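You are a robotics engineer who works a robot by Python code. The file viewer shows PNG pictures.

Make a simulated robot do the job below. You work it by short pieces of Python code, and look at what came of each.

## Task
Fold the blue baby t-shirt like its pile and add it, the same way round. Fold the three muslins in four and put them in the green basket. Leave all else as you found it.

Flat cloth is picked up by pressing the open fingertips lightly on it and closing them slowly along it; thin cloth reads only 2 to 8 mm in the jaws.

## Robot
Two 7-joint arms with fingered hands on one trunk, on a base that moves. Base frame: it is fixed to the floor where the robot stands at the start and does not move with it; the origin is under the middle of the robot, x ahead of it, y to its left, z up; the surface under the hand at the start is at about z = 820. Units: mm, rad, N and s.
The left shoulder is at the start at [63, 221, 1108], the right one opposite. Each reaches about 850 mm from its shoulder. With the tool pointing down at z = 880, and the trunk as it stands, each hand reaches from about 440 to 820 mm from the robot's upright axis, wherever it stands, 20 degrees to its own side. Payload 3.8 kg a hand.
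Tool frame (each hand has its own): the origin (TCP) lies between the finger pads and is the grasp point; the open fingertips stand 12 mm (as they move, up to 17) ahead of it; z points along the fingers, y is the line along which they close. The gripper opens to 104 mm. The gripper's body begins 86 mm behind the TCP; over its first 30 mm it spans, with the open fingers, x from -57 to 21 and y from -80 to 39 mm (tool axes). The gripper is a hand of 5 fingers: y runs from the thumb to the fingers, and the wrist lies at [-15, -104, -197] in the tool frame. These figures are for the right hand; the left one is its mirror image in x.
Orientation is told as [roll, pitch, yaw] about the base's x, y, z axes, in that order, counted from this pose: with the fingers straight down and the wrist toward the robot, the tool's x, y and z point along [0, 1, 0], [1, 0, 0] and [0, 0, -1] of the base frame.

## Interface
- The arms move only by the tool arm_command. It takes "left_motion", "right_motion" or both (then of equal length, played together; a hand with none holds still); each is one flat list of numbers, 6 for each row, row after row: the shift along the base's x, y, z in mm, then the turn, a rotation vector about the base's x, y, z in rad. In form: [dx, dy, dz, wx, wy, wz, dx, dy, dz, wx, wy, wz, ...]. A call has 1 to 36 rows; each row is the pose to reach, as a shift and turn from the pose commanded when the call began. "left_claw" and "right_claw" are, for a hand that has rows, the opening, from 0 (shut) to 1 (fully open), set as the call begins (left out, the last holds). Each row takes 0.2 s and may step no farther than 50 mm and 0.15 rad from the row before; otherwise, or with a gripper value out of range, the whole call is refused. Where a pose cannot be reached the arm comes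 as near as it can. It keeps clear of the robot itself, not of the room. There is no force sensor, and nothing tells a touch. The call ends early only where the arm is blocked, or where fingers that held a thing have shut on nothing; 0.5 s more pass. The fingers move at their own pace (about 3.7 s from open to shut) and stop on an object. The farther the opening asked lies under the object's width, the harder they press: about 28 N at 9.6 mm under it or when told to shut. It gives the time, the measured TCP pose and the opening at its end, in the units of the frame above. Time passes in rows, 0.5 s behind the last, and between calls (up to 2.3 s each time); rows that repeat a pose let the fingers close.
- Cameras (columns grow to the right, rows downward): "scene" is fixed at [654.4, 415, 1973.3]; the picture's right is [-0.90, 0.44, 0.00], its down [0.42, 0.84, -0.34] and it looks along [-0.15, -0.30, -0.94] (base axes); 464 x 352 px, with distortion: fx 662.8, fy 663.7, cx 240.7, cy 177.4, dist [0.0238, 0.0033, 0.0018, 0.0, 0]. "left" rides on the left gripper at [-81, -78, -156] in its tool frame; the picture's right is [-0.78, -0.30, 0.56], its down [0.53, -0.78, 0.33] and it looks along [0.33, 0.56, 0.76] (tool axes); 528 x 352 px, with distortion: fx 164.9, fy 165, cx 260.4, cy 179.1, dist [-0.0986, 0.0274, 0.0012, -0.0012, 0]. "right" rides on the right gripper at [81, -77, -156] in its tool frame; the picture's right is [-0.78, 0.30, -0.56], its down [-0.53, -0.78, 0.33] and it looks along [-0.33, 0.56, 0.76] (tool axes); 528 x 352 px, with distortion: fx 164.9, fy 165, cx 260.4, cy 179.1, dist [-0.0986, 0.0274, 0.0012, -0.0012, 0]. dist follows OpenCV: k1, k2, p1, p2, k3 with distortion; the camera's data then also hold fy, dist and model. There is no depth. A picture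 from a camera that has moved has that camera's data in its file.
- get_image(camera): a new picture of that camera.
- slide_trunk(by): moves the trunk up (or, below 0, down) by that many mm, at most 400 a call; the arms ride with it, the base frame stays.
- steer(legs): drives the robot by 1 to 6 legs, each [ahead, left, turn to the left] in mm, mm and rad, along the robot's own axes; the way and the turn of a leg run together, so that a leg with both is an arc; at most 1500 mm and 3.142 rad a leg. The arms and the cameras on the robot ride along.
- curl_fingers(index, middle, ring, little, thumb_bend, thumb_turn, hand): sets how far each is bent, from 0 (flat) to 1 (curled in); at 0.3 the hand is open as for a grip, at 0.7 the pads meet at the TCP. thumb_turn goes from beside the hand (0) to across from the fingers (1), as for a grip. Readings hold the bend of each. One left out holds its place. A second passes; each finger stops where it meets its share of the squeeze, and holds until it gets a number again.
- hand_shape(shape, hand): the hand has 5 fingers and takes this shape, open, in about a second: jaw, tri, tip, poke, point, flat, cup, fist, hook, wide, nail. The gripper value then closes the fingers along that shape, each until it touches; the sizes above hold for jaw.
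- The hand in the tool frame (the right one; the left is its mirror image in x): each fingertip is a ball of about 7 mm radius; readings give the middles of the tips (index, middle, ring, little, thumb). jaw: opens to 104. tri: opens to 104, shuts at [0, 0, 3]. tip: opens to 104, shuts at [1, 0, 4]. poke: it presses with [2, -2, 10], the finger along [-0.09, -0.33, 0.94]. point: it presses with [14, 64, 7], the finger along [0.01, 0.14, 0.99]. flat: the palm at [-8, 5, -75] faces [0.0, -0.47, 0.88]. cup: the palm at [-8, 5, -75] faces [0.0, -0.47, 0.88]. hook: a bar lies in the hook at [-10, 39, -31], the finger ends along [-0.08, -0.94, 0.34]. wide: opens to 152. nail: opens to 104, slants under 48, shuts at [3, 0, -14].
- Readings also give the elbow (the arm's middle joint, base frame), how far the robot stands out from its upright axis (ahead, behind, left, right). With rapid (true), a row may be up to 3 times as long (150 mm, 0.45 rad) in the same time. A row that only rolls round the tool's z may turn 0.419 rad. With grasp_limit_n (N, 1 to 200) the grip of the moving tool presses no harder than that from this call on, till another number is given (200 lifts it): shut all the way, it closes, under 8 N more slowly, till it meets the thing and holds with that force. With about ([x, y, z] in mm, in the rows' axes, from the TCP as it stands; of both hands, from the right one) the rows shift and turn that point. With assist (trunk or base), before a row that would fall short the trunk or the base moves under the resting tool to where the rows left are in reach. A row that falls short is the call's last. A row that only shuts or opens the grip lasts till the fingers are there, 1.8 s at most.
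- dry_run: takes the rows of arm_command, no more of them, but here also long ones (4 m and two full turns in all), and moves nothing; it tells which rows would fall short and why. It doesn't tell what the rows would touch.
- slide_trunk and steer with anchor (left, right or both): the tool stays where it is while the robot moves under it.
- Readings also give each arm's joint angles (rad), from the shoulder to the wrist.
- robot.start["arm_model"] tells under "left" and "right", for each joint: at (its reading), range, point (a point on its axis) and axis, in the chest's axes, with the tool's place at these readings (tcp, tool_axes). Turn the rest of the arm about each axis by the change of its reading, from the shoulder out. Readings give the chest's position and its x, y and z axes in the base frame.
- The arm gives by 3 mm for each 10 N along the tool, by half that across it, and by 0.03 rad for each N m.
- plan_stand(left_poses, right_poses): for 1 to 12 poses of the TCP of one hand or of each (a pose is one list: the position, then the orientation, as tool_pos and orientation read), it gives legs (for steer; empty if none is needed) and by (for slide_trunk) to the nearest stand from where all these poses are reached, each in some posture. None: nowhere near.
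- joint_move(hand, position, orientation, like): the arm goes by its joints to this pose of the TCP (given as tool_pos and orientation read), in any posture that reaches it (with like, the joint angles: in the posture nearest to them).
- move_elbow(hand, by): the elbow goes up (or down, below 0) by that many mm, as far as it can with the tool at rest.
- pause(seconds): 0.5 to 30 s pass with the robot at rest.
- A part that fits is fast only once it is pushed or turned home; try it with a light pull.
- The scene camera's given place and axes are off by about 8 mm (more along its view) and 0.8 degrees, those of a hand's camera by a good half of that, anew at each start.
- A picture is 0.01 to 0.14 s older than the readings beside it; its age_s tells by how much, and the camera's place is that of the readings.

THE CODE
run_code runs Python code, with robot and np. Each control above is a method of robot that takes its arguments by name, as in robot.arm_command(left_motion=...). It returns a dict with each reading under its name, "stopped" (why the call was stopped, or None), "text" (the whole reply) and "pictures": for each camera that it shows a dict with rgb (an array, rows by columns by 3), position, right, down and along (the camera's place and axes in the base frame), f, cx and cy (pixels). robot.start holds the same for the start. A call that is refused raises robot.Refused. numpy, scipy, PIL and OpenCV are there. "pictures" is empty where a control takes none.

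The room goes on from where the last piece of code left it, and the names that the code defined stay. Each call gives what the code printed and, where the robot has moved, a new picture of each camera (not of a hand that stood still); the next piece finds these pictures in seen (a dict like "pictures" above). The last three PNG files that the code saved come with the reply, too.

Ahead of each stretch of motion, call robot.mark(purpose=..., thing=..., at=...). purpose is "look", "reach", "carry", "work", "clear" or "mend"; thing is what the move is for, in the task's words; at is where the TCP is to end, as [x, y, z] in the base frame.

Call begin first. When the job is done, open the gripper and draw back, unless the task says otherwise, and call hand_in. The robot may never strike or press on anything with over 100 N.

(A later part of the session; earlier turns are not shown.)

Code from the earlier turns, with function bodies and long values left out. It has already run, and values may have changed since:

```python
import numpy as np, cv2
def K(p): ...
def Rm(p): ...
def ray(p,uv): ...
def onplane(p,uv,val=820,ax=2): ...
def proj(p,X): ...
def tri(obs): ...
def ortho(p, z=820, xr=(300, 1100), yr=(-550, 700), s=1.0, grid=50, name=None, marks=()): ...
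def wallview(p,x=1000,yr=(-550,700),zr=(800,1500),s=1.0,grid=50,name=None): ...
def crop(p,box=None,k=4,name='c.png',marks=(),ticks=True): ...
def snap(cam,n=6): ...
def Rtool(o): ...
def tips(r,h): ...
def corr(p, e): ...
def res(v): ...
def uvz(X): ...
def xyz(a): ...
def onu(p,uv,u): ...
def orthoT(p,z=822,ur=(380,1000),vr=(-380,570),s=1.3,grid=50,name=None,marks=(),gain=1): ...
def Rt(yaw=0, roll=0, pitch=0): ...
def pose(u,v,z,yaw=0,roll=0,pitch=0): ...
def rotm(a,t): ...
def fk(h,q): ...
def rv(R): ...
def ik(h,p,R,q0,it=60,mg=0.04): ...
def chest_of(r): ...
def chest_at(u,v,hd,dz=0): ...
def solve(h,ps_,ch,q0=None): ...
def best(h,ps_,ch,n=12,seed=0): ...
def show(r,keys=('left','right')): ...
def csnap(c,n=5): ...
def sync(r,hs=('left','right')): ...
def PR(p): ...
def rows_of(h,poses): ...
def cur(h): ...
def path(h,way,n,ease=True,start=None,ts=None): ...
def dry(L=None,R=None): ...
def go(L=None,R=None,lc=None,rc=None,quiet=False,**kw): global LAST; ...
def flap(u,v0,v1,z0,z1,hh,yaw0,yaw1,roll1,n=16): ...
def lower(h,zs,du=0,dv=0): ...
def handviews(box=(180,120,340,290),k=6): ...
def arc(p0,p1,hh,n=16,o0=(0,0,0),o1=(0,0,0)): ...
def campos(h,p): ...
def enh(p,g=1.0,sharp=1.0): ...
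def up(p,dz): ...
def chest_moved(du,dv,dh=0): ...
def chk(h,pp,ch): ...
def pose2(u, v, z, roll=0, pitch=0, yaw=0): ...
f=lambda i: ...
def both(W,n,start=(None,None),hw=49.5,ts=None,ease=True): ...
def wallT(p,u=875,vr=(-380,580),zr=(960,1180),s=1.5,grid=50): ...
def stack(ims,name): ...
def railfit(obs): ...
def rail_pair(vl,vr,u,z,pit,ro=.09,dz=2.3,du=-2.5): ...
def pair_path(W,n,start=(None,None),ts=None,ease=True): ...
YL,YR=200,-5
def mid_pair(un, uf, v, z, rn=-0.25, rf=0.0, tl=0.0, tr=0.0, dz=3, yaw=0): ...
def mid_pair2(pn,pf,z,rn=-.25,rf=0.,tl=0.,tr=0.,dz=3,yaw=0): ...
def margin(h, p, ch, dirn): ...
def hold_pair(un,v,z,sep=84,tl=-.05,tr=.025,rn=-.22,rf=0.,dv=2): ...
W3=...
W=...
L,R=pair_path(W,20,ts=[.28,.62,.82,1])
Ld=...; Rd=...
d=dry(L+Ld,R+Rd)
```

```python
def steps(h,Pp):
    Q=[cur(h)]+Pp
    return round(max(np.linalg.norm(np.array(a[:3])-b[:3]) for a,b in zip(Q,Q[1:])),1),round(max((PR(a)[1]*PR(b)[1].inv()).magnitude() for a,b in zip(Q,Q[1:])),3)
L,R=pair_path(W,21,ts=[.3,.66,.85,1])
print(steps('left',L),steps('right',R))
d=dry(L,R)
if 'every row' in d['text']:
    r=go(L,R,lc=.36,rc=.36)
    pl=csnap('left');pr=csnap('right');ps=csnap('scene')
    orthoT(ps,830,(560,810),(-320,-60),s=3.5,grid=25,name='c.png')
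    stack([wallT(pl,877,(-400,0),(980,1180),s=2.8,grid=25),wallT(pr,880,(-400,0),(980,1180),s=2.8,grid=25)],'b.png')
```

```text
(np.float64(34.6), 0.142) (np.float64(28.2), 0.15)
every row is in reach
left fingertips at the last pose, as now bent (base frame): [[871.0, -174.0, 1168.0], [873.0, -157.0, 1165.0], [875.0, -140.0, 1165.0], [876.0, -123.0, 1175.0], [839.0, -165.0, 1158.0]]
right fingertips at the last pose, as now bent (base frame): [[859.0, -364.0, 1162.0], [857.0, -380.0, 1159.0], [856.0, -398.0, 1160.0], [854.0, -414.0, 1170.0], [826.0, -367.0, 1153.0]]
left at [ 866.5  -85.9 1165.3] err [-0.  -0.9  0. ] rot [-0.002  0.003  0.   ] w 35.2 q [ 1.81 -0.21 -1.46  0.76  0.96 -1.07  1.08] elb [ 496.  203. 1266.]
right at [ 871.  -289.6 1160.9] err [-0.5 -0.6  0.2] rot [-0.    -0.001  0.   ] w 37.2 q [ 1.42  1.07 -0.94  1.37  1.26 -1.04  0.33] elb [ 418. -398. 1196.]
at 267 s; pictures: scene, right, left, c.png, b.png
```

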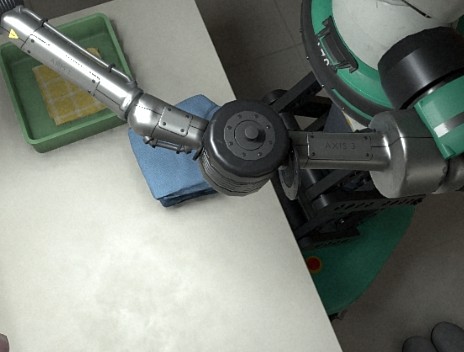

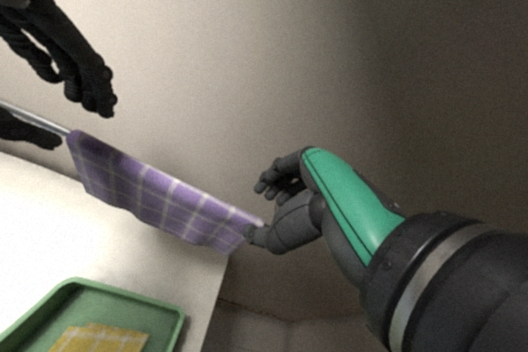

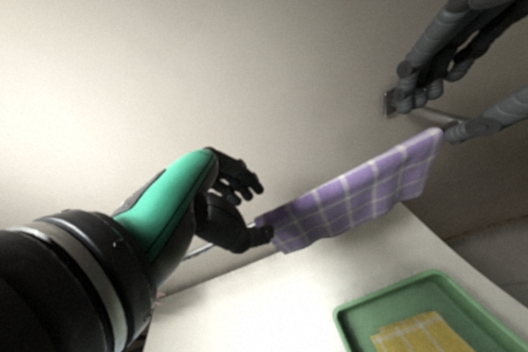

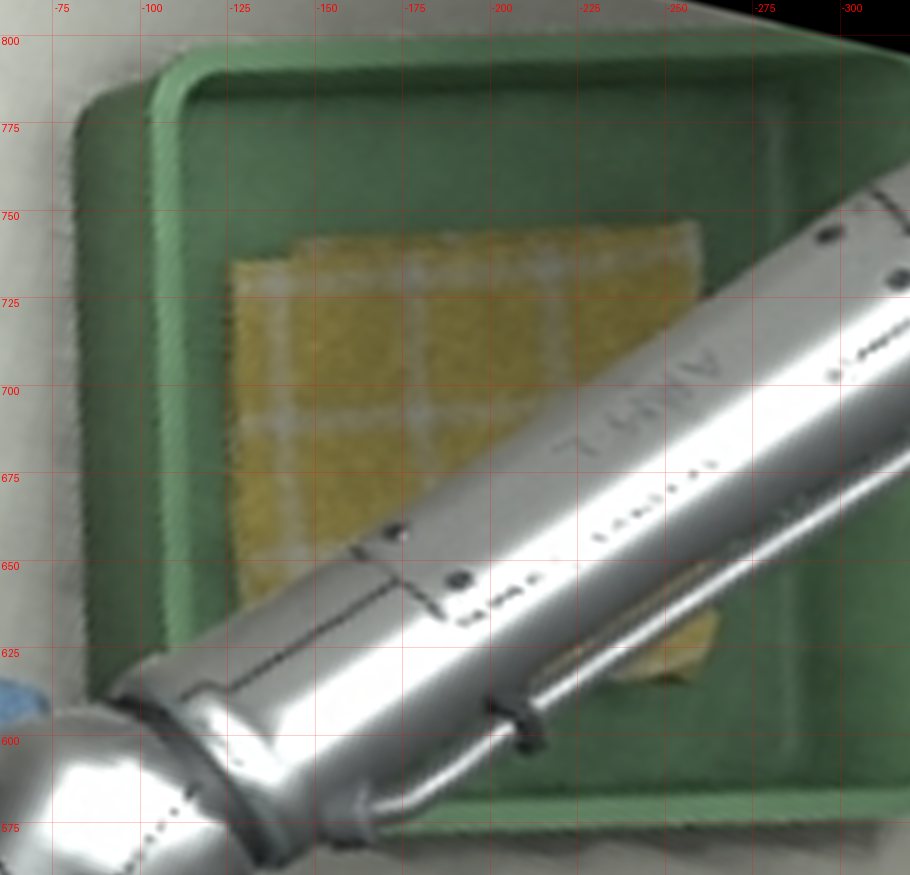

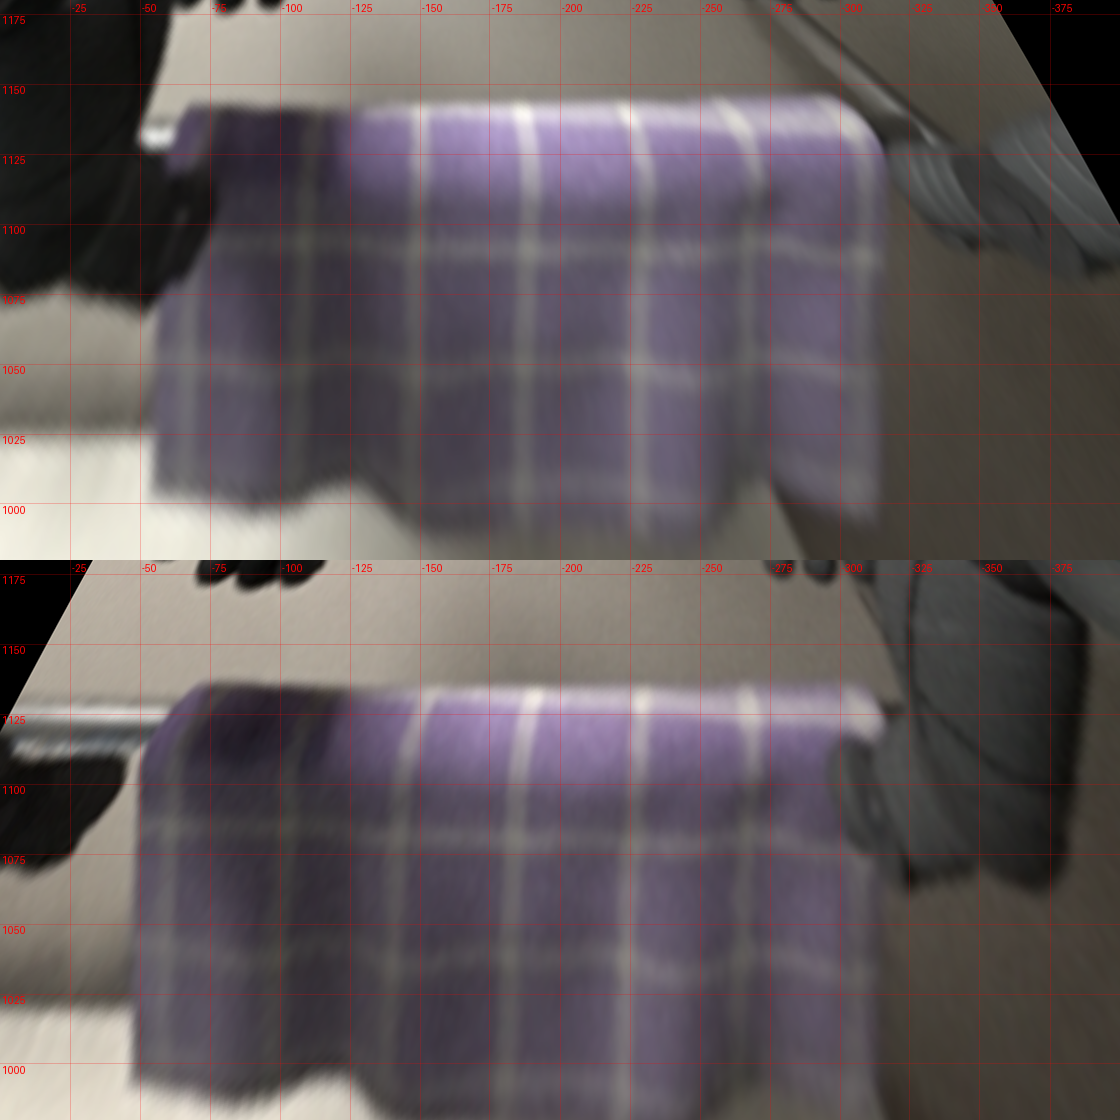

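```python
print(type(YL), YL.keys() if hasattr(YL,'keys') else None)
try:
    print(uvz(YL['position']),uvz(YR['position']))
except Exception as e: print(e)
print(uvz(pl['position']),uvz(pr['position']))
PLp,PRp=pl,pr
stack([wallT(pl,880,(-350,-10),(1090,1160),s=3.5,grid=10),wallT(pr,880,(-350,-10),(1090,1160),s=3.5,grid=10),wallT(YL,880,(-70,270),(1090,1160),s=3.5,grid=10),wallT(YR,880,(-70,270),(1090,1160),s=3.5,grid=10)],'b.png')
```

```text
<class 'int'> None
'int' object is not subscriptable
[ 748.679 -139.701 1304.913] [ 752.006 -239.679 1301.725]
Traceback (most recent call last):
  File "code96", line 7, in <module>
    stack([wallT(pl,880,(-350,-10),(1090,1160),s=3.5,grid=10),wallT(pr,880,(-350,-10),(1090,1160),s=3.5,grid=10),wallT(YL,880,(-70,270),(1090,1160),s=3.5,grid=10),wallT(YR,880,(-70,270),(1090,1160),s=3.5,grid=10)],'b.png')
                                                                                                                 ~~~~~^^^^^^^^^^^^^^^^^^^^^^^^^^^^^^^^^^^^^^^^^^^^
  File "code67", line 6, in wallT
    uv=proj(p,xyz(np.c_[np.full(vv.size,u),vv.ravel(),zz.ravel()]))
TypeError: 'int' object is not subscriptable
at 267 s; pictures: none, as the robot has not moved
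```

```python
def rp(vl,vr,u,z,pit,ro=.18): return rail_pair(vl,vr,u,z,pit,ro=ro,dz=2.5,du=-.3)
L,R=pair_path([rp(-84,-290,880.3,1122.5,-.27)],4)
d=dry(L,R)
if 'every row' in d['text']:
    r=go(L,R)
    print(uvz(tips(r,'left')).round(1)); print(uvz(tips(r,'right')).round(1))
    r=go([cur('left')],[cur('right')],lc=0,rc=0,grasp_limit_n=10)
    print(uvz(tips(r,'left')).round(1)); print(uvz(tips(r,'right')).round(1))
    o=handviews()
```

```text
every row is in reach
left fingertips at the last pose, as now bent (base frame): [[893.0, -175.0, 1130.0], [895.0, -158.0, 1127.0], [898.0, -141.0, 1128.0], [898.0, -124.0, 1137.0], [844.0, -164.0, 1116.0]]
right fingertips at the last pose, as now bent (base frame): [[876.0, -366.0, 1124.0], [876.0, -383.0, 1121.0], [874.0, -400.0, 1122.0], [872.0, -416.0, 1132.0], [826.0, -368.0, 1110.0]]
left at [ 879.7  -85.5 1124.9] err [-0.3 -1.5 -0.1] rot [-0.002  0.003  0.   ] w 35.2 q [ 1.74 -0.24 -1.48  0.7   0.92 -1.    1.08] elb [ 498.  198. 1245.]
right at [ 880.6 -290.7 1120.2] err [ 0.  -0.7  0.2] rot [-0.    -0.001  0.   ] w 37.2 q [ 1.34  1.06 -0.95  1.36  1.25 -0.95  0.32] elb [ 418. -397. 1183.]
[[ 906.   -92.2 1129.3]
 [ 906.9  -75.3 1126.1]
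 [ 906.6  -58.2 1126.7]
 [ 905.8  -41.5 1136.1]
 [ 855.6  -86.4 1114.7]]
[[ 904.6 -284.  1124. ]
 [ 908.  -300.9 1120.7]
 [ 906.5 -318.6 1122.2]
 [ 905.6 -333.9 1132.5]
 [ 855.9 -290.5 1109.9]]
left at [ 881.5  -84.2 1127. ] err [ 1.5 -0.2  2. ] rot [-0.001 -0.001 -0.002] w 0.0 q [ 1.74 -0.24 -1.48  0.69  0.92 -1.    1.08] elb [ 498.  196. 1245.]
right at [ 881.7 -290.  1122.2] err [ 1.1 -0.   2.2] rot [-0.001 -0.006  0.003] w 6.5 q [ 1.34  1.06 -0.95  1.35  1.25 -0.95  0.32] elb [ 418. -397. 1184.]
[[ 892.2  -93.3 1124.6]
 [ 894.6  -74.3 1123.6]
 [ 892.5  -58.2 1124.6]
 [ 886.8  -39.5 1132.6]
 [ 869.3  -84.1 1120. ]]
[[ 894.1 -282.4 1121.9]
 [ 894.7 -300.  1119.1]
 [ 894.9 -317.4 1120.6]
 [ 886.7 -332.3 1128.5]
 [ 868.2 -290.  1113.5]]
at 271 s; pictures: scene, right, left, a.png, b.png
```

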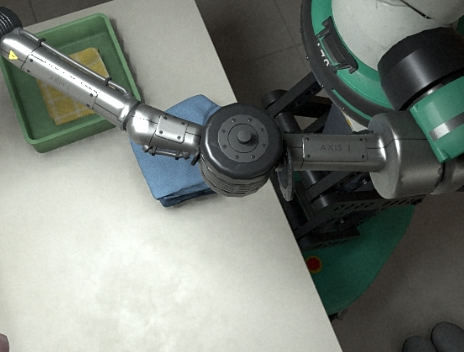

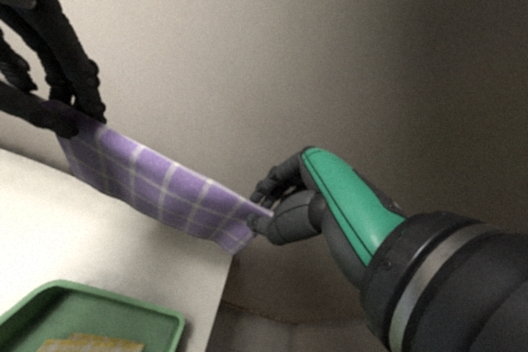

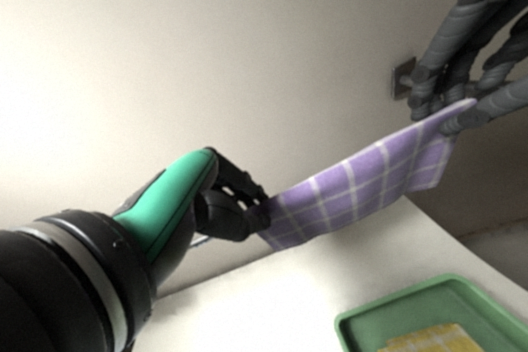

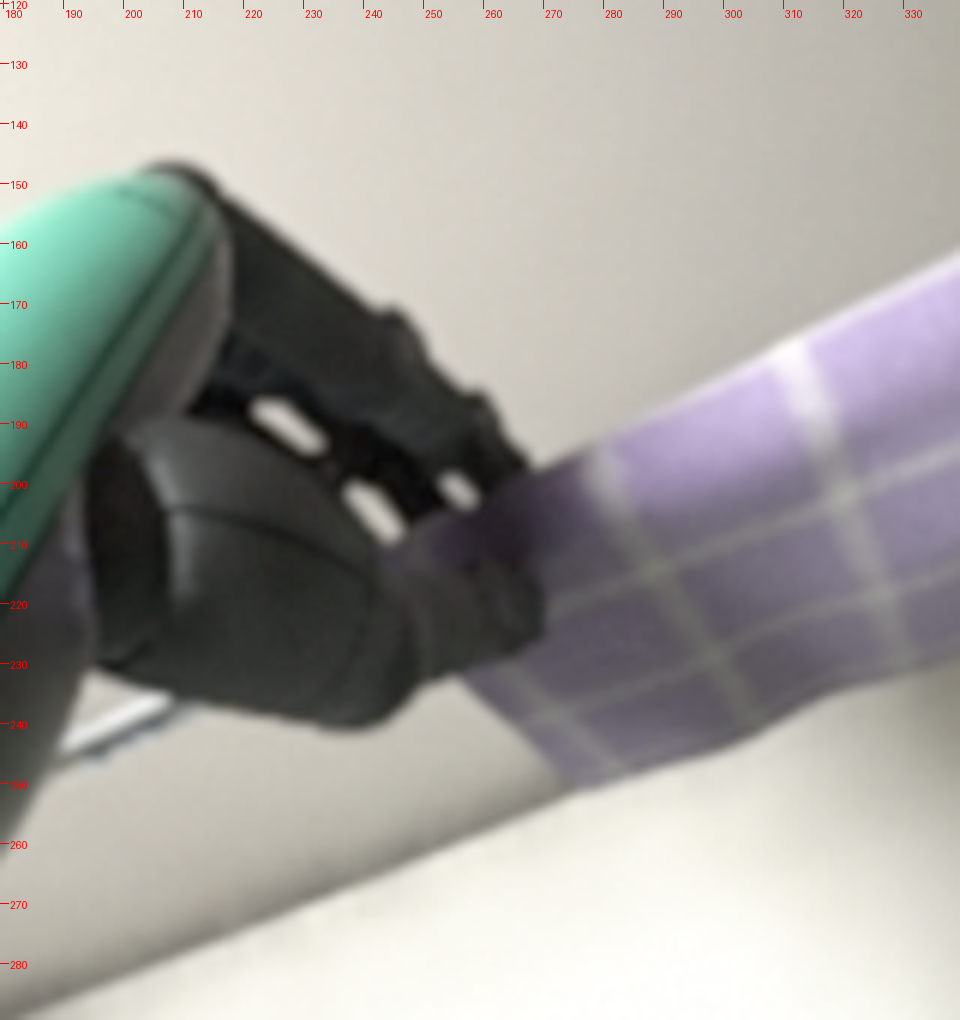

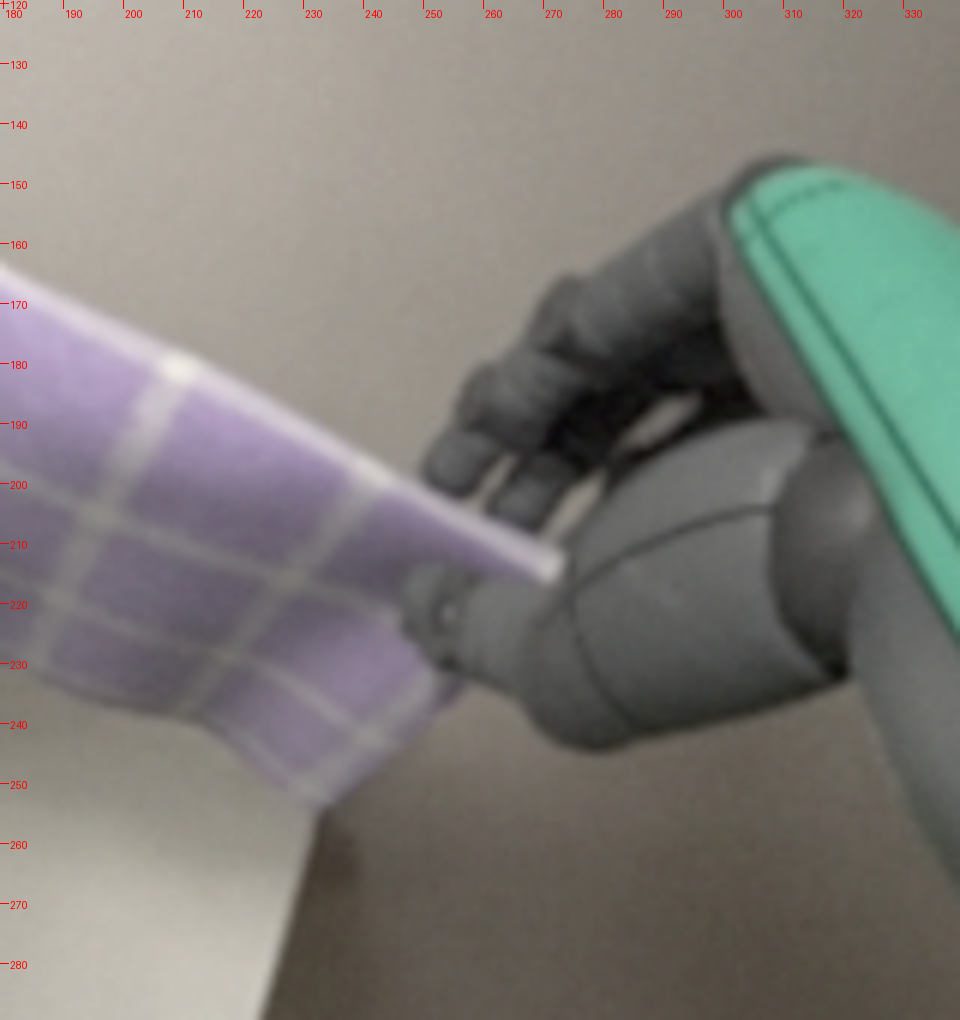

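```python
robot.mark(purpose='carry',thing='purple muslin',at=[float(x) for x in xyz([540,200,842])])
W=[rp(-84,-290,881,1138,-.27),rp(-84,-290,880,1150,-.27)]
L,R=pair_path(W,7,ts=[.72,1],ease=False)
r=go(L,R)
print(uvz(tips(r,'left')).round(1)); print(uvz(tips(r,'right')).round(1))
o=handviews()
```

```text
left at [ 879.1  -85.5 1152.3] err [-0.6 -1.5 -0.2] rot [-0.002  0.003  0.   ] w 0.0 q [ 1.78 -0.26 -1.44  0.65  0.94 -1.03  1.03] elb [ 494.  191. 1257.]
right at [ 880.1 -291.  1147.4] err [-0.2 -1.  -0.1] rot [-0.    -0.002 -0.001] w 5.1 q [ 1.39  1.04 -0.93  1.34  1.25 -1.01  0.31] elb [ 423. -394. 1191.]
[[ 884.5  -92.3 1150.9]
 [ 887.   -75.  1149. ]
 [ 887.7  -58.7 1150.3]
 [ 879.9  -41.5 1156.5]
 [ 872.6  -85.4 1147.7]]
[[ 887.6 -283.9 1147.4]
 [ 887.5 -301.5 1145. ]
 [ 888.  -318.1 1145.5]
 [ 883.9 -334.1 1153. ]
 [ 872.5 -289.4 1142.9]]
at 275 s; pictures: scene, right, left, a.png, b.png
```

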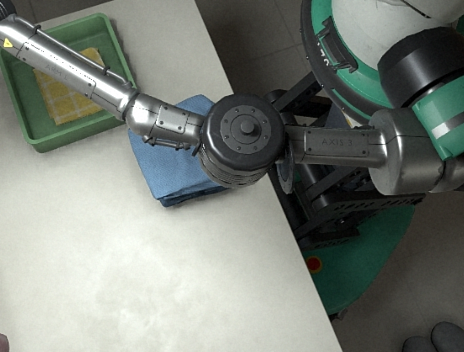

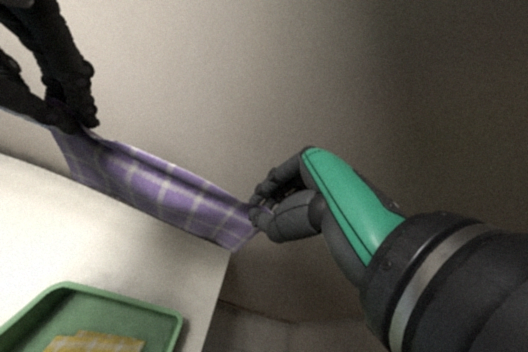

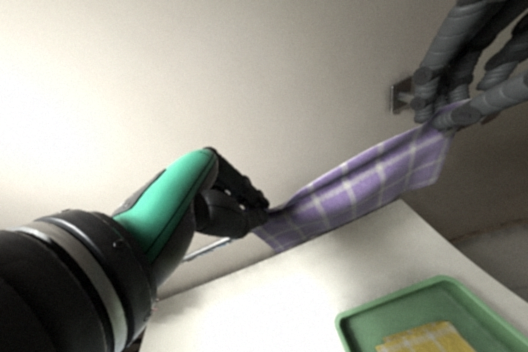

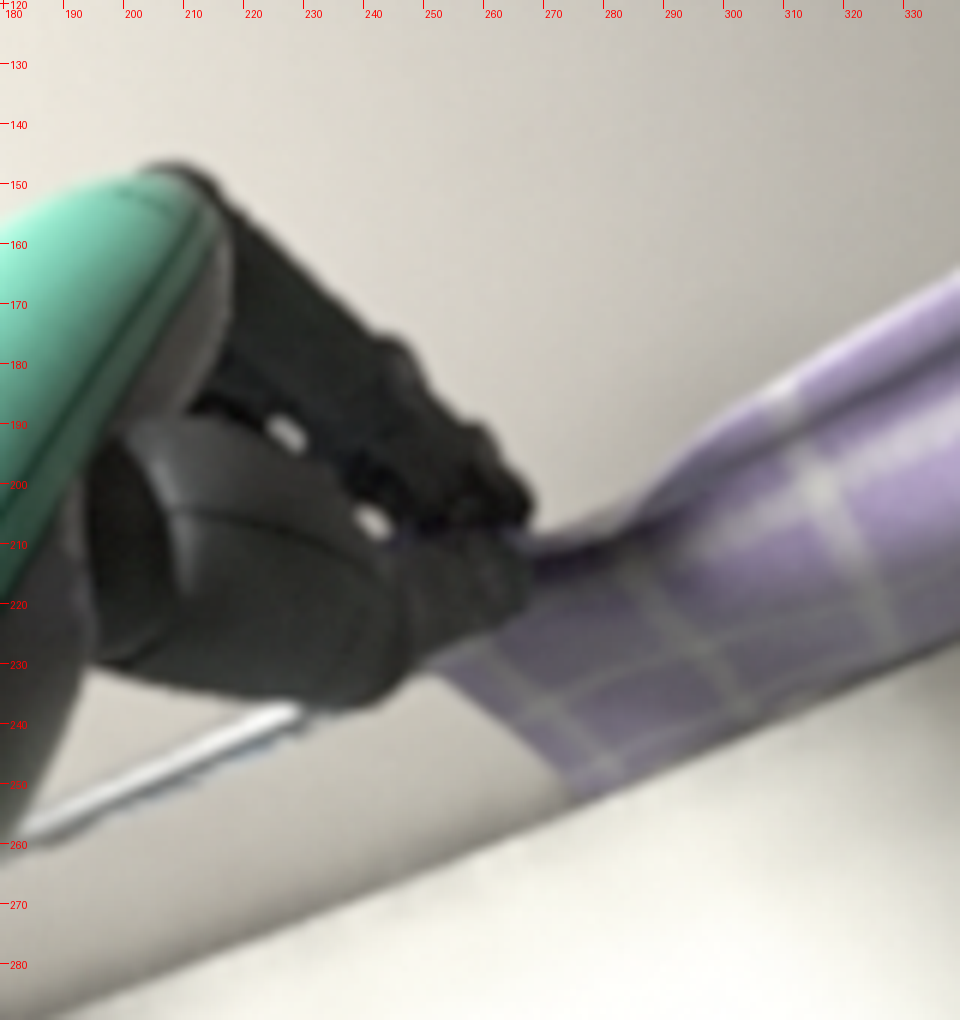

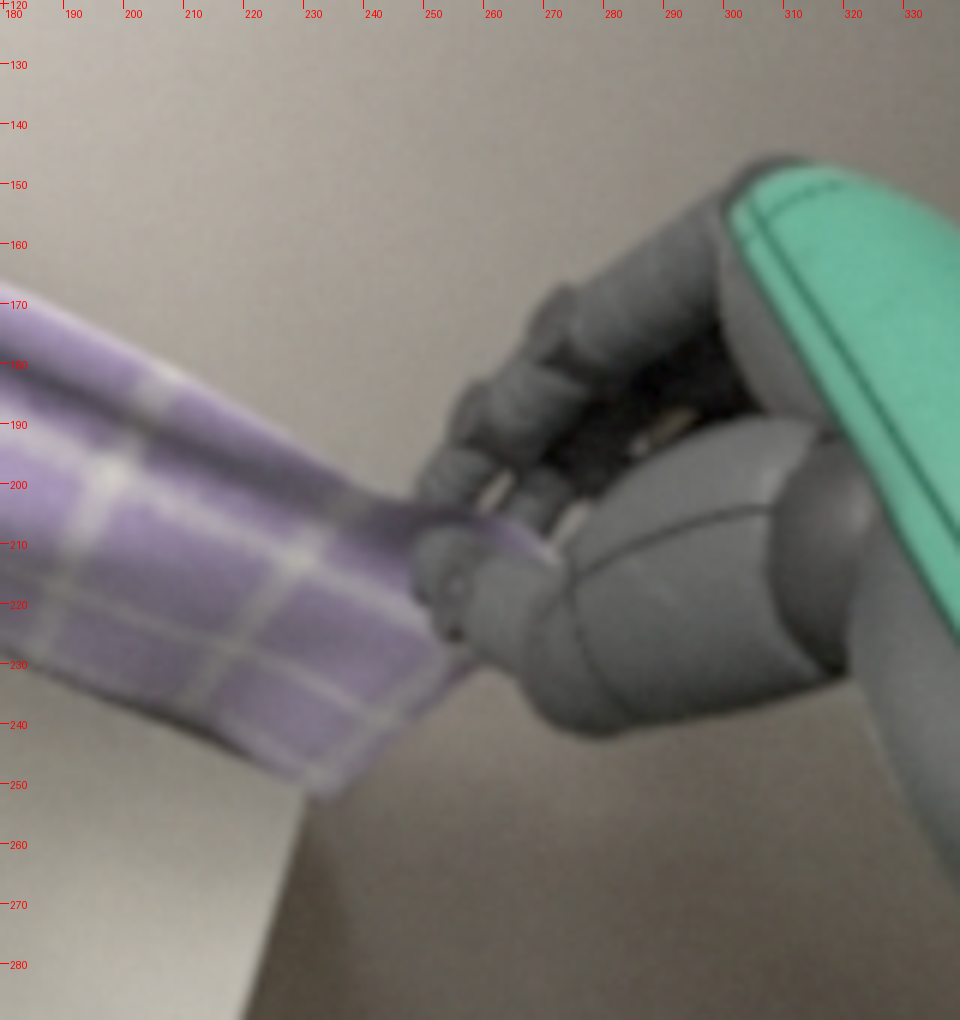

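```python
W=[rp(-84,-290,866,1198,-.27),rp(-60,-266,800,1218,-.27,.16),rp(170,-36,735,1140,-.28,.12),rp(350,144,720,1040,-.3,.1),rp(405,199,715,985,-.3,.09)]
L,R=pair_path(W,24,ts=[.15,.33,.62,.85,1])
Wl=[rp(405,199,702,942,-.32,.09),rp(405,198,650,915,-.37,.09),rp(405,198,602,872,-.43,.09),rp(405,198,564,842,-.47,.09)]
Ll,Rl=pair_path(Wl,8,start=(L[-1],R[-1]),ts=[.25,.5,.76,1])
print(steps('left',L),steps('right',R))
Lx,Rx=pair_path([rp(405,198,544,848,-.47,.09),rp(403,200,532,868,-.45,.09)],2,start=(Ll[-1],Rl[-1]))
d=dry(L+Ll+Lx,R+Rl+Rx)
if 'every row' in d['text']:
    r=go(L,R,grasp_limit_n=200)
    pl=csnap('left');pr=csnap('right')
    crop(pl,(200,60,528,330),4,'a.png');crop(pr,(0,60,328,330),4,'b.png')
```

```text
(np.float64(57.8), 0.008) (np.float64(57.8), 0.008)
every row is in reach
left fingertips at the last pose, as now bent (base frame): [[572.0, 344.0, 869.0], [574.0, 361.0, 870.0], [576.0, 377.0, 873.0], [568.0, 394.0, 879.0], [560.0, 352.0, 865.0]]
right fingertips at the last pose, as now bent (base frame): [[557.0, 155.0, 865.0], [555.0, 138.0, 865.0], [553.0, 122.0, 866.0], [545.0, 107.0, 875.0], [542.0, 151.0, 860.0]]
Traceback (most recent call last):
  File "code99", line 9, in <module>
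    r=go(L,R,grasp_limit_n=200)
  File "code14", line 44, in go
    r=robot.arm_command(**kw); LAST=r
Refused: row 12 steps farther than a row can; nothing moved
at 275 s; pictures: scene
```

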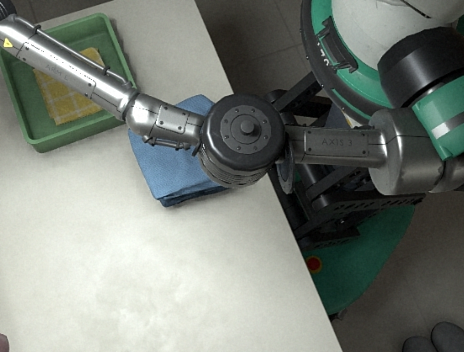

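```python
L,R=pair_path(W,26,ts=[.13,.27,.58,.84,1])
print(steps('left',L),steps('right',R))
d=dry(L,R)
if 'every row' in d['text'] and steps('left',L)[0]<50:
    r=go(L,R,grasp_limit_n=200)
    pl=csnap('left');pr=csnap('right')
    crop(pl,(200,60,528,330),4,'a.png');crop(pr,(0,60,328,330),4,'b.png')
```

```text
(np.float64(48.9), 0.008) (np.float64(48.9), 0.008)
every row is in reach
left fingertips at the last pose, as now bent (base frame): [[754.0, 329.0, 985.0], [756.0, 346.0, 986.0], [759.0, 362.0, 989.0], [752.0, 379.0, 996.0], [742.0, 337.0, 983.0]]
right fingertips at the last pose, as now bent (base frame): [[739.0, 137.0, 981.0], [737.0, 120.0, 981.0], [735.0, 104.0, 982.0], [729.0, 89.0, 992.0], [724.0, 133.0, 978.0]]
left at [715.3 403.7 987.3] err [ 0.6 -1.3 -0.2] rot [-0.001 -0.004  0.001] w 0.0 q [ 1.5   1.46 -1.63  2.02  0.81 -0.58  0.93] elb [ 261.  568. 1205.]
right at [714.5 199.7 982.7] err [-0.8  0.7  0.2] rot [ 0.004 -0.    -0.001] w 0.0 q [ 1.3   0.14 -1.46  1.66  0.29 -1.52  1.54] elb [ 520. -161. 1120.]
at 281 s; pictures: scene, right, left, a.png, b.png
```

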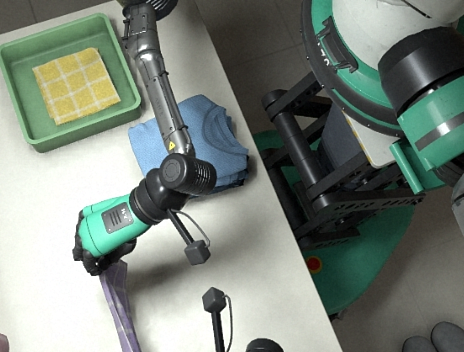

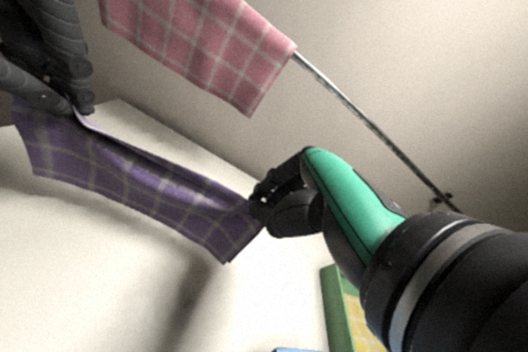

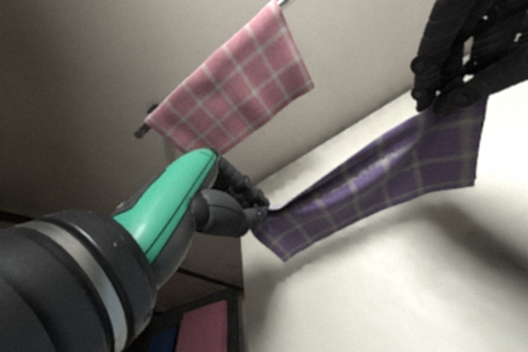

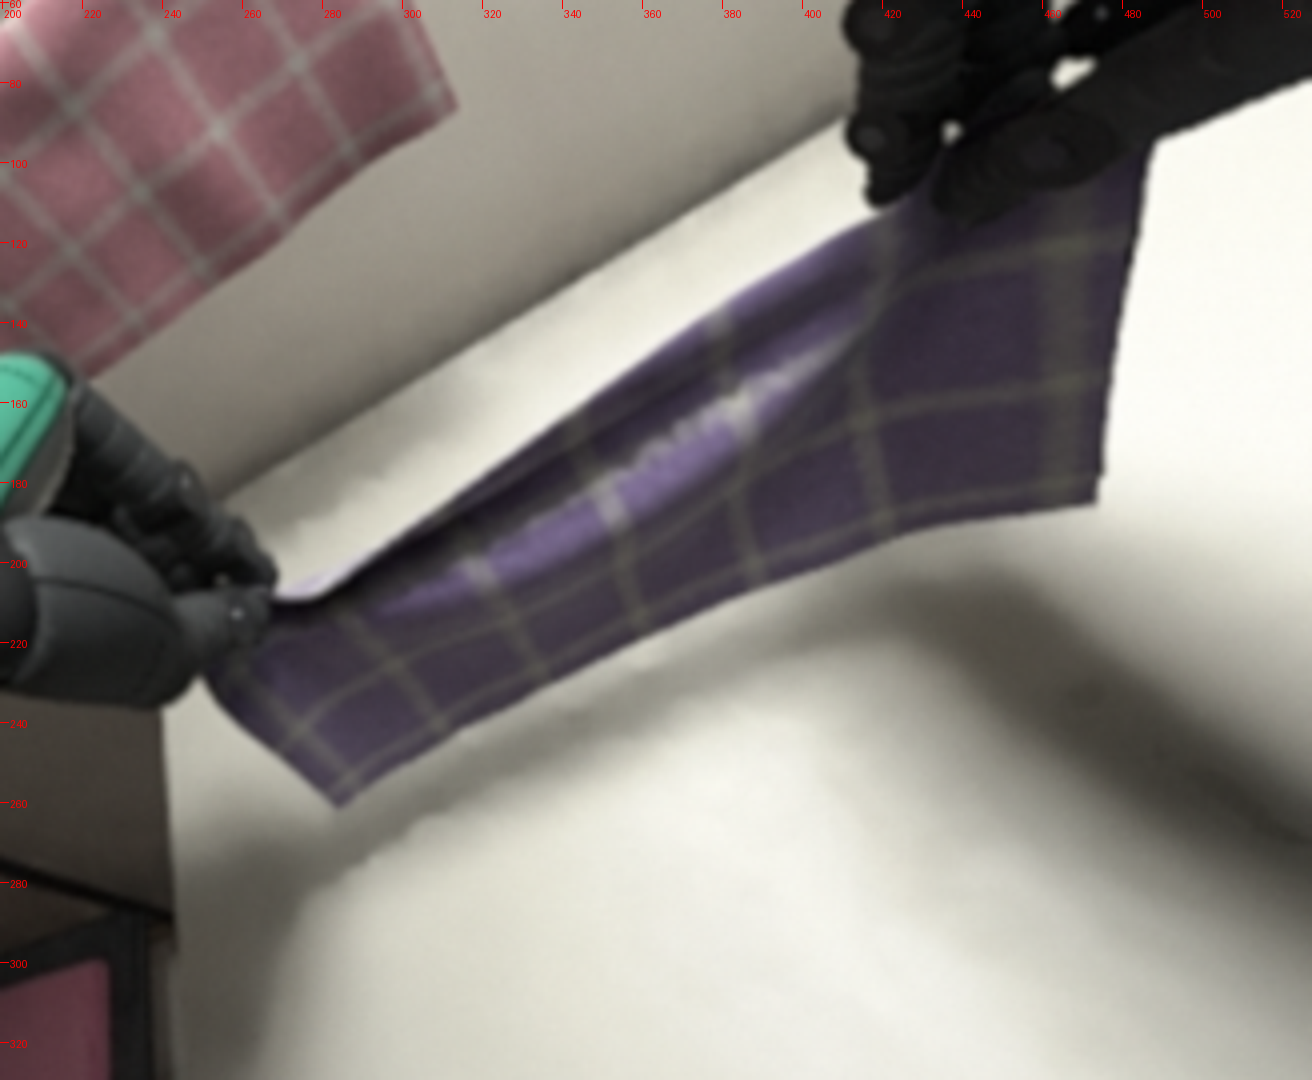

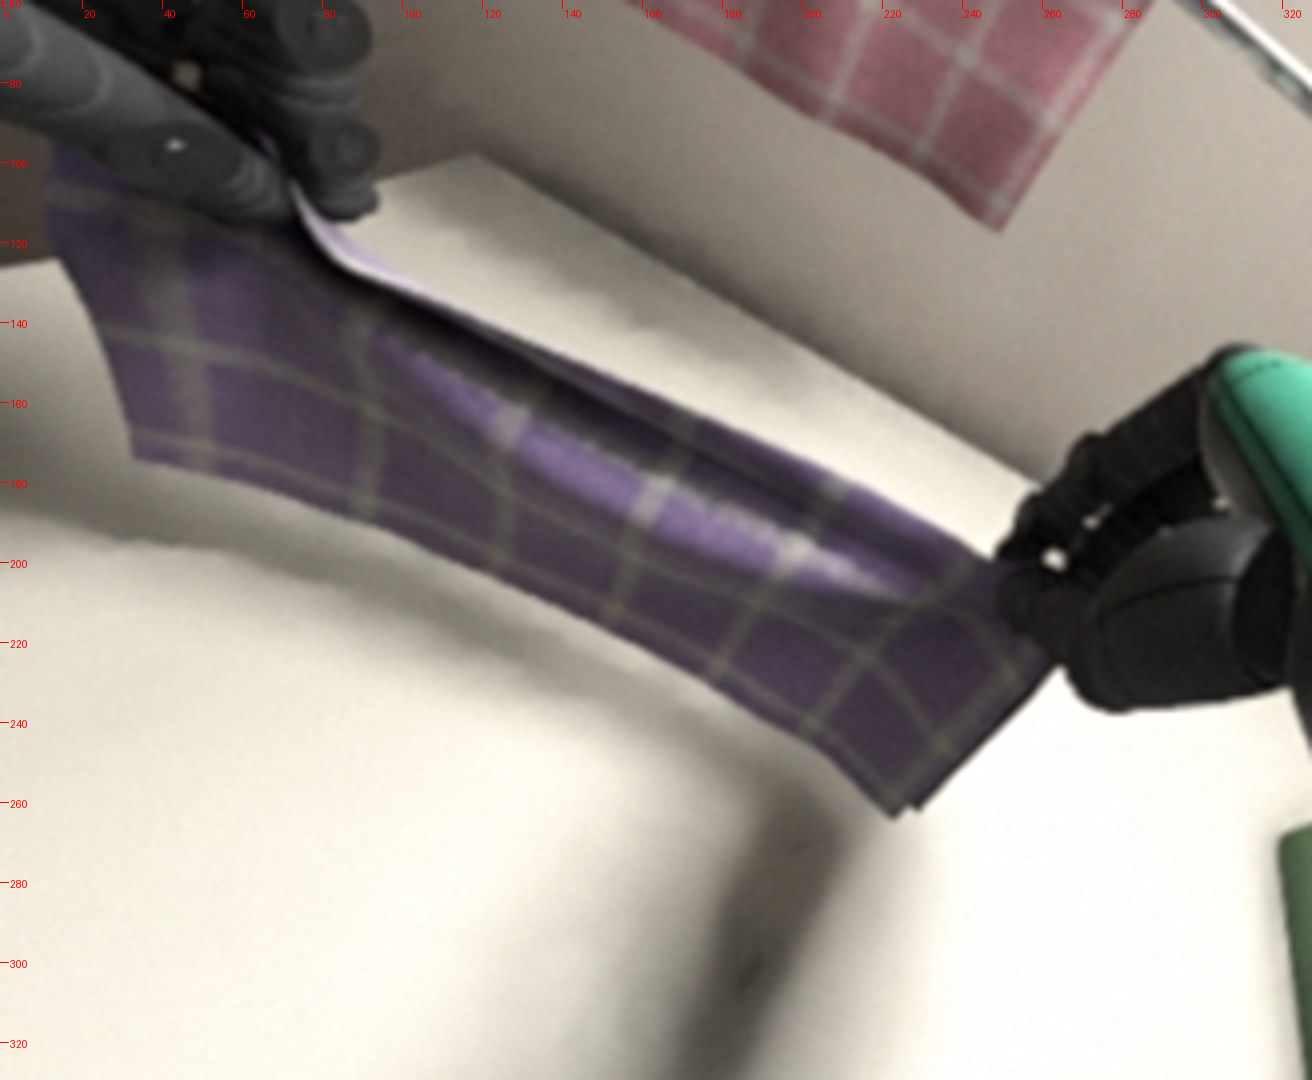

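```python
Wl=[rp(406,198,702,946,-.32,.09),rp(406,197,650,917,-.37,.09),rp(406,197,602,872,-.43,.09),rp(406,197,564,842,-.47,.09)]
L,R=pair_path(Wl,14,ts=[.25,.5,.76,1])
d=dry(L,R)
if 'every row' in d['text']:
    r=go(L,R)
    pl=csnap('left');pr=csnap('right');ps=csnap('scene')
    orthoT(ps,824,(500,760),(120,480),s=3,grid=25,name='a.png')
    orthoT(pl,826,(500,760),(120,480),s=3,grid=25,name='b.png',gain=1.3)
    orthoT(pr,822,(500,760),(120,480),s=3,grid=25,name='c.png',gain=1.3)
```

```text
every row is in reach
left fingertips at the last pose, as now bent (base frame): [[604.0, 344.0, 843.0], [605.0, 363.0, 844.0], [601.0, 378.0, 845.0], [599.0, 394.0, 854.0], [595.0, 352.0, 840.0]]
right fingertips at the last pose, as now bent (base frame): [[590.0, 151.0, 839.0], [583.0, 132.0, 837.0], [575.0, 117.0, 838.0], [575.0, 101.0, 849.0], [579.0, 147.0, 838.0]]
left at [563.4 404.  844.6] err [-0.3 -2.   0.1] rot [ 0.001 -0.003 -0.004] w 0.0 q [ 1.16  1.67 -2.02  2.2  -0.94 -0.59  2.33] elb [ 192.  570. 1205.]
right at [565.3 197.4 840.7] err [1.  0.4 1.2] rot [ 0.003 -0.003  0.005] w 0.0 q [ 1.03  0.08 -1.89  1.79 -0.19 -1.75  1.94] elb [ 477. -144. 1039.]
at 284 s; pictures: scene, right, left, a.png, b.png, c.png
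```

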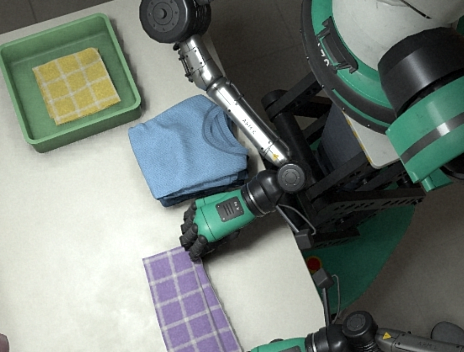

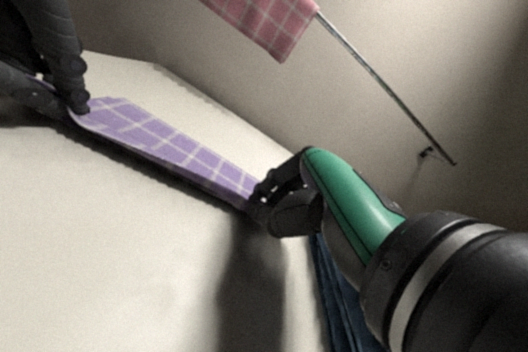

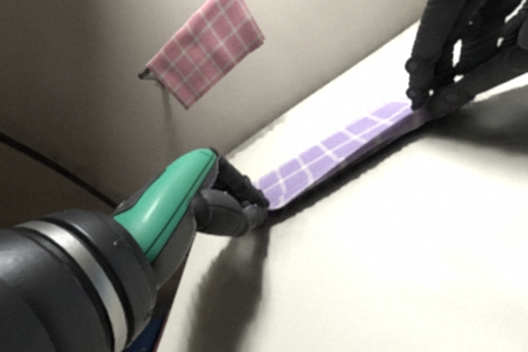

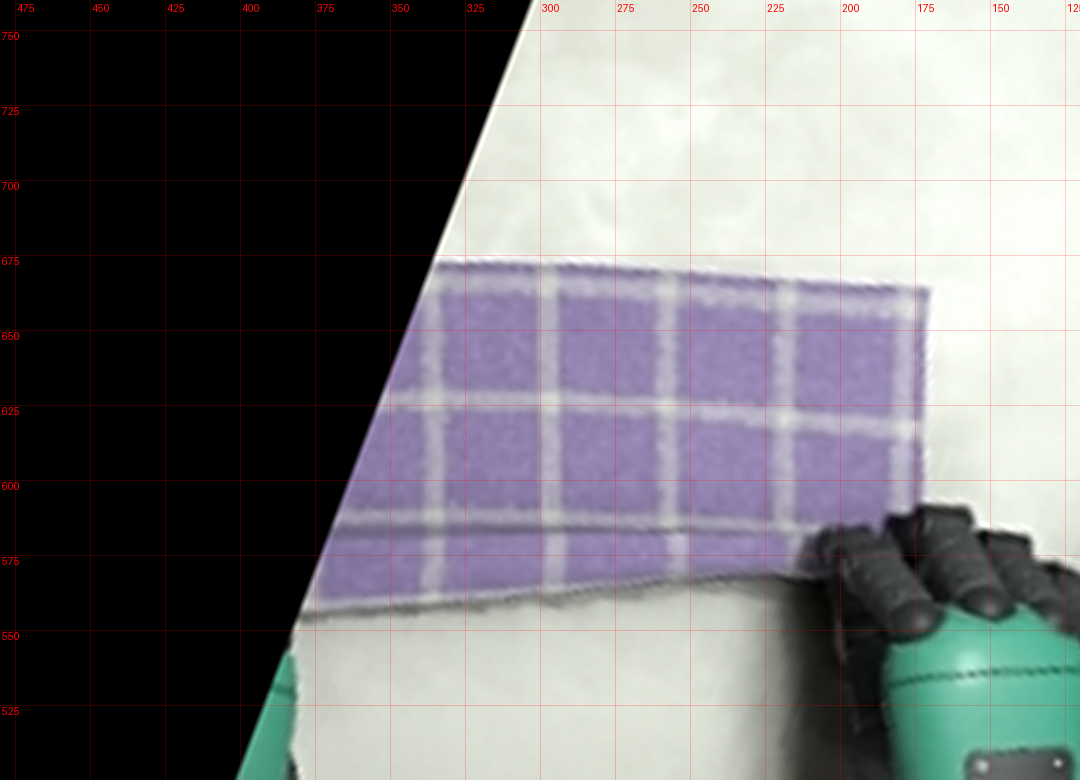

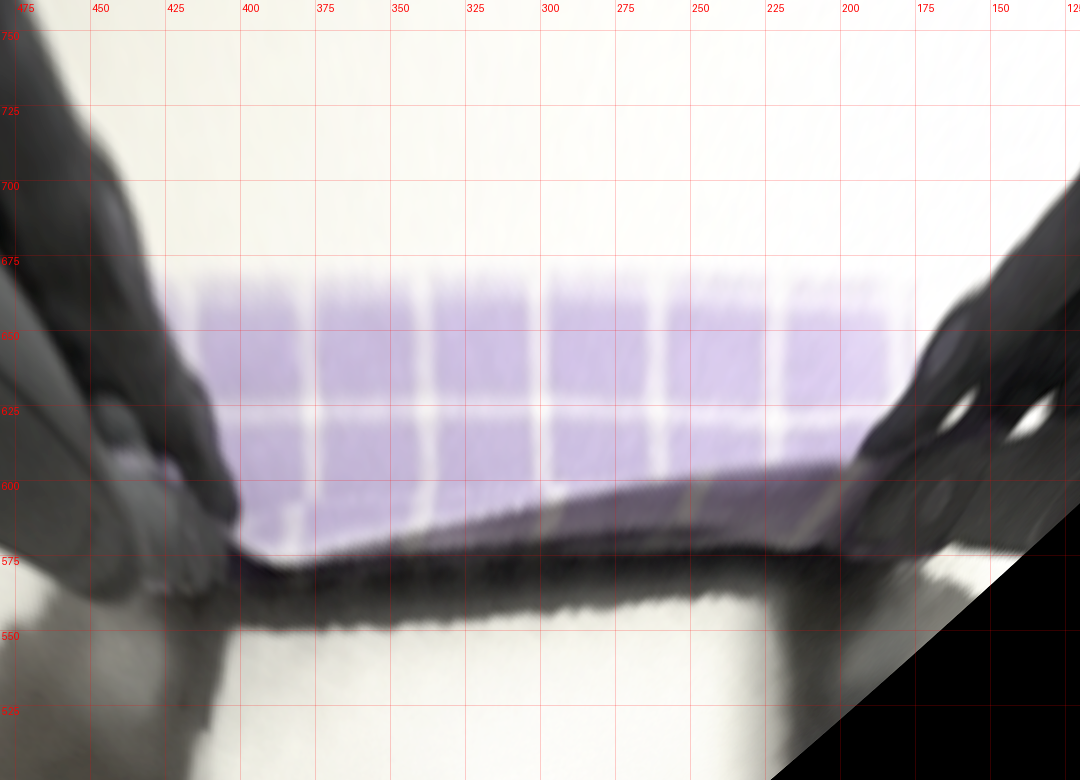

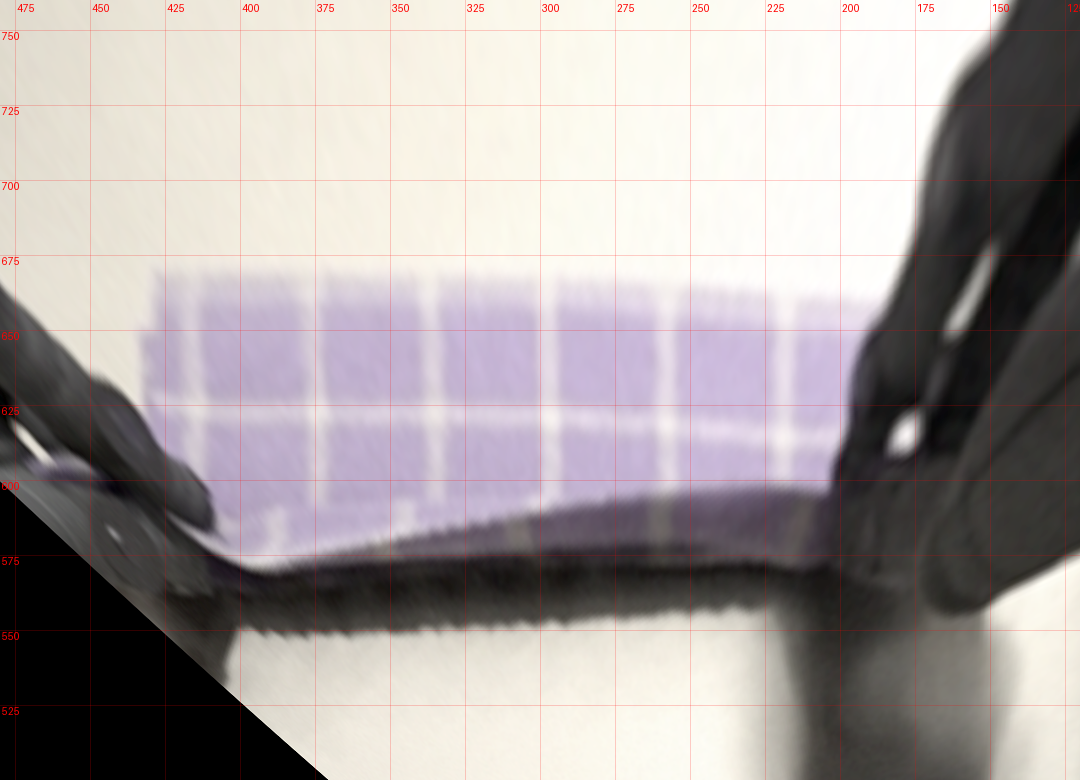

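```python
W=[rp(406,197,560,842,-.47,.09),rp(406,198,542,847,-.47,.09),rp(404,202,530,868,-.45,.09)]
robot.mark(purpose='clear',thing='purple muslin',at=[float(x) for x in W[-1][1][:3]])
L,R=pair_path(W,7,ts=[.33,.72,1],ease=False)
W2=[(pose(540,385,897,-.7,0,-.35),pose(585,228,897,.75,0,-.25)),mid_pair2((565,301),(650,301),868,rn=-.22)]
L2,R2=pair_path(W2,15,start=(L[-1],R[-1]))
d=dry(L+L2,R+R2)
if 'every row' in d['text']:
    r=go(L,R,lc=.3,rc=.3)
    ps=csnap('scene');pl=csnap('left');pr=csnap('right')
    orthoT(ps,824,(500,760),(120,480),s=3,grid=25,name='a.png')
    orthoT(pl,826,(500,760),(120,480),s=3,grid=25,name='b.png')
    orthoT(pr,822,(500,760),(120,480),s=3,grid=25,name='c.png')
```

```text
every row is in reach
left fingertips at the last pose, as now bent (base frame): [[584.0, 242.0, 865.0], [602.0, 240.0, 871.0], [615.0, 244.0, 879.0], [627.0, 242.0, 893.0], [592.0, 251.0, 869.0]]
right fingertips at the last pose, as now bent (base frame): [[668.0, 248.0, 860.0], [686.0, 241.0, 862.0], [701.0, 234.0, 867.0], [717.0, 239.0, 878.0], [672.0, 238.0, 864.0]]
left at [529.8 402.9 870.3] err [ 0.1 -1.1 -0.2] rot [ 0.     0.003 -0.001] w 31.5 q [ 1.26  1.85 -2.1   2.34 -0.91 -0.51  2.24] elb [ 143.  562. 1223.]
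right at [530.7 200.8 865.7] err [ 0.4 -1.2  0.2] rot [-0.006 -0.002  0.002] w 30.8 q [ 1.02  0.04 -1.87  1.89 -0.18 -1.87  1.89] elb [ 474. -135. 1037.]
at 286 s; pictures: scene, right, left, a.png, b.png, c.png
```

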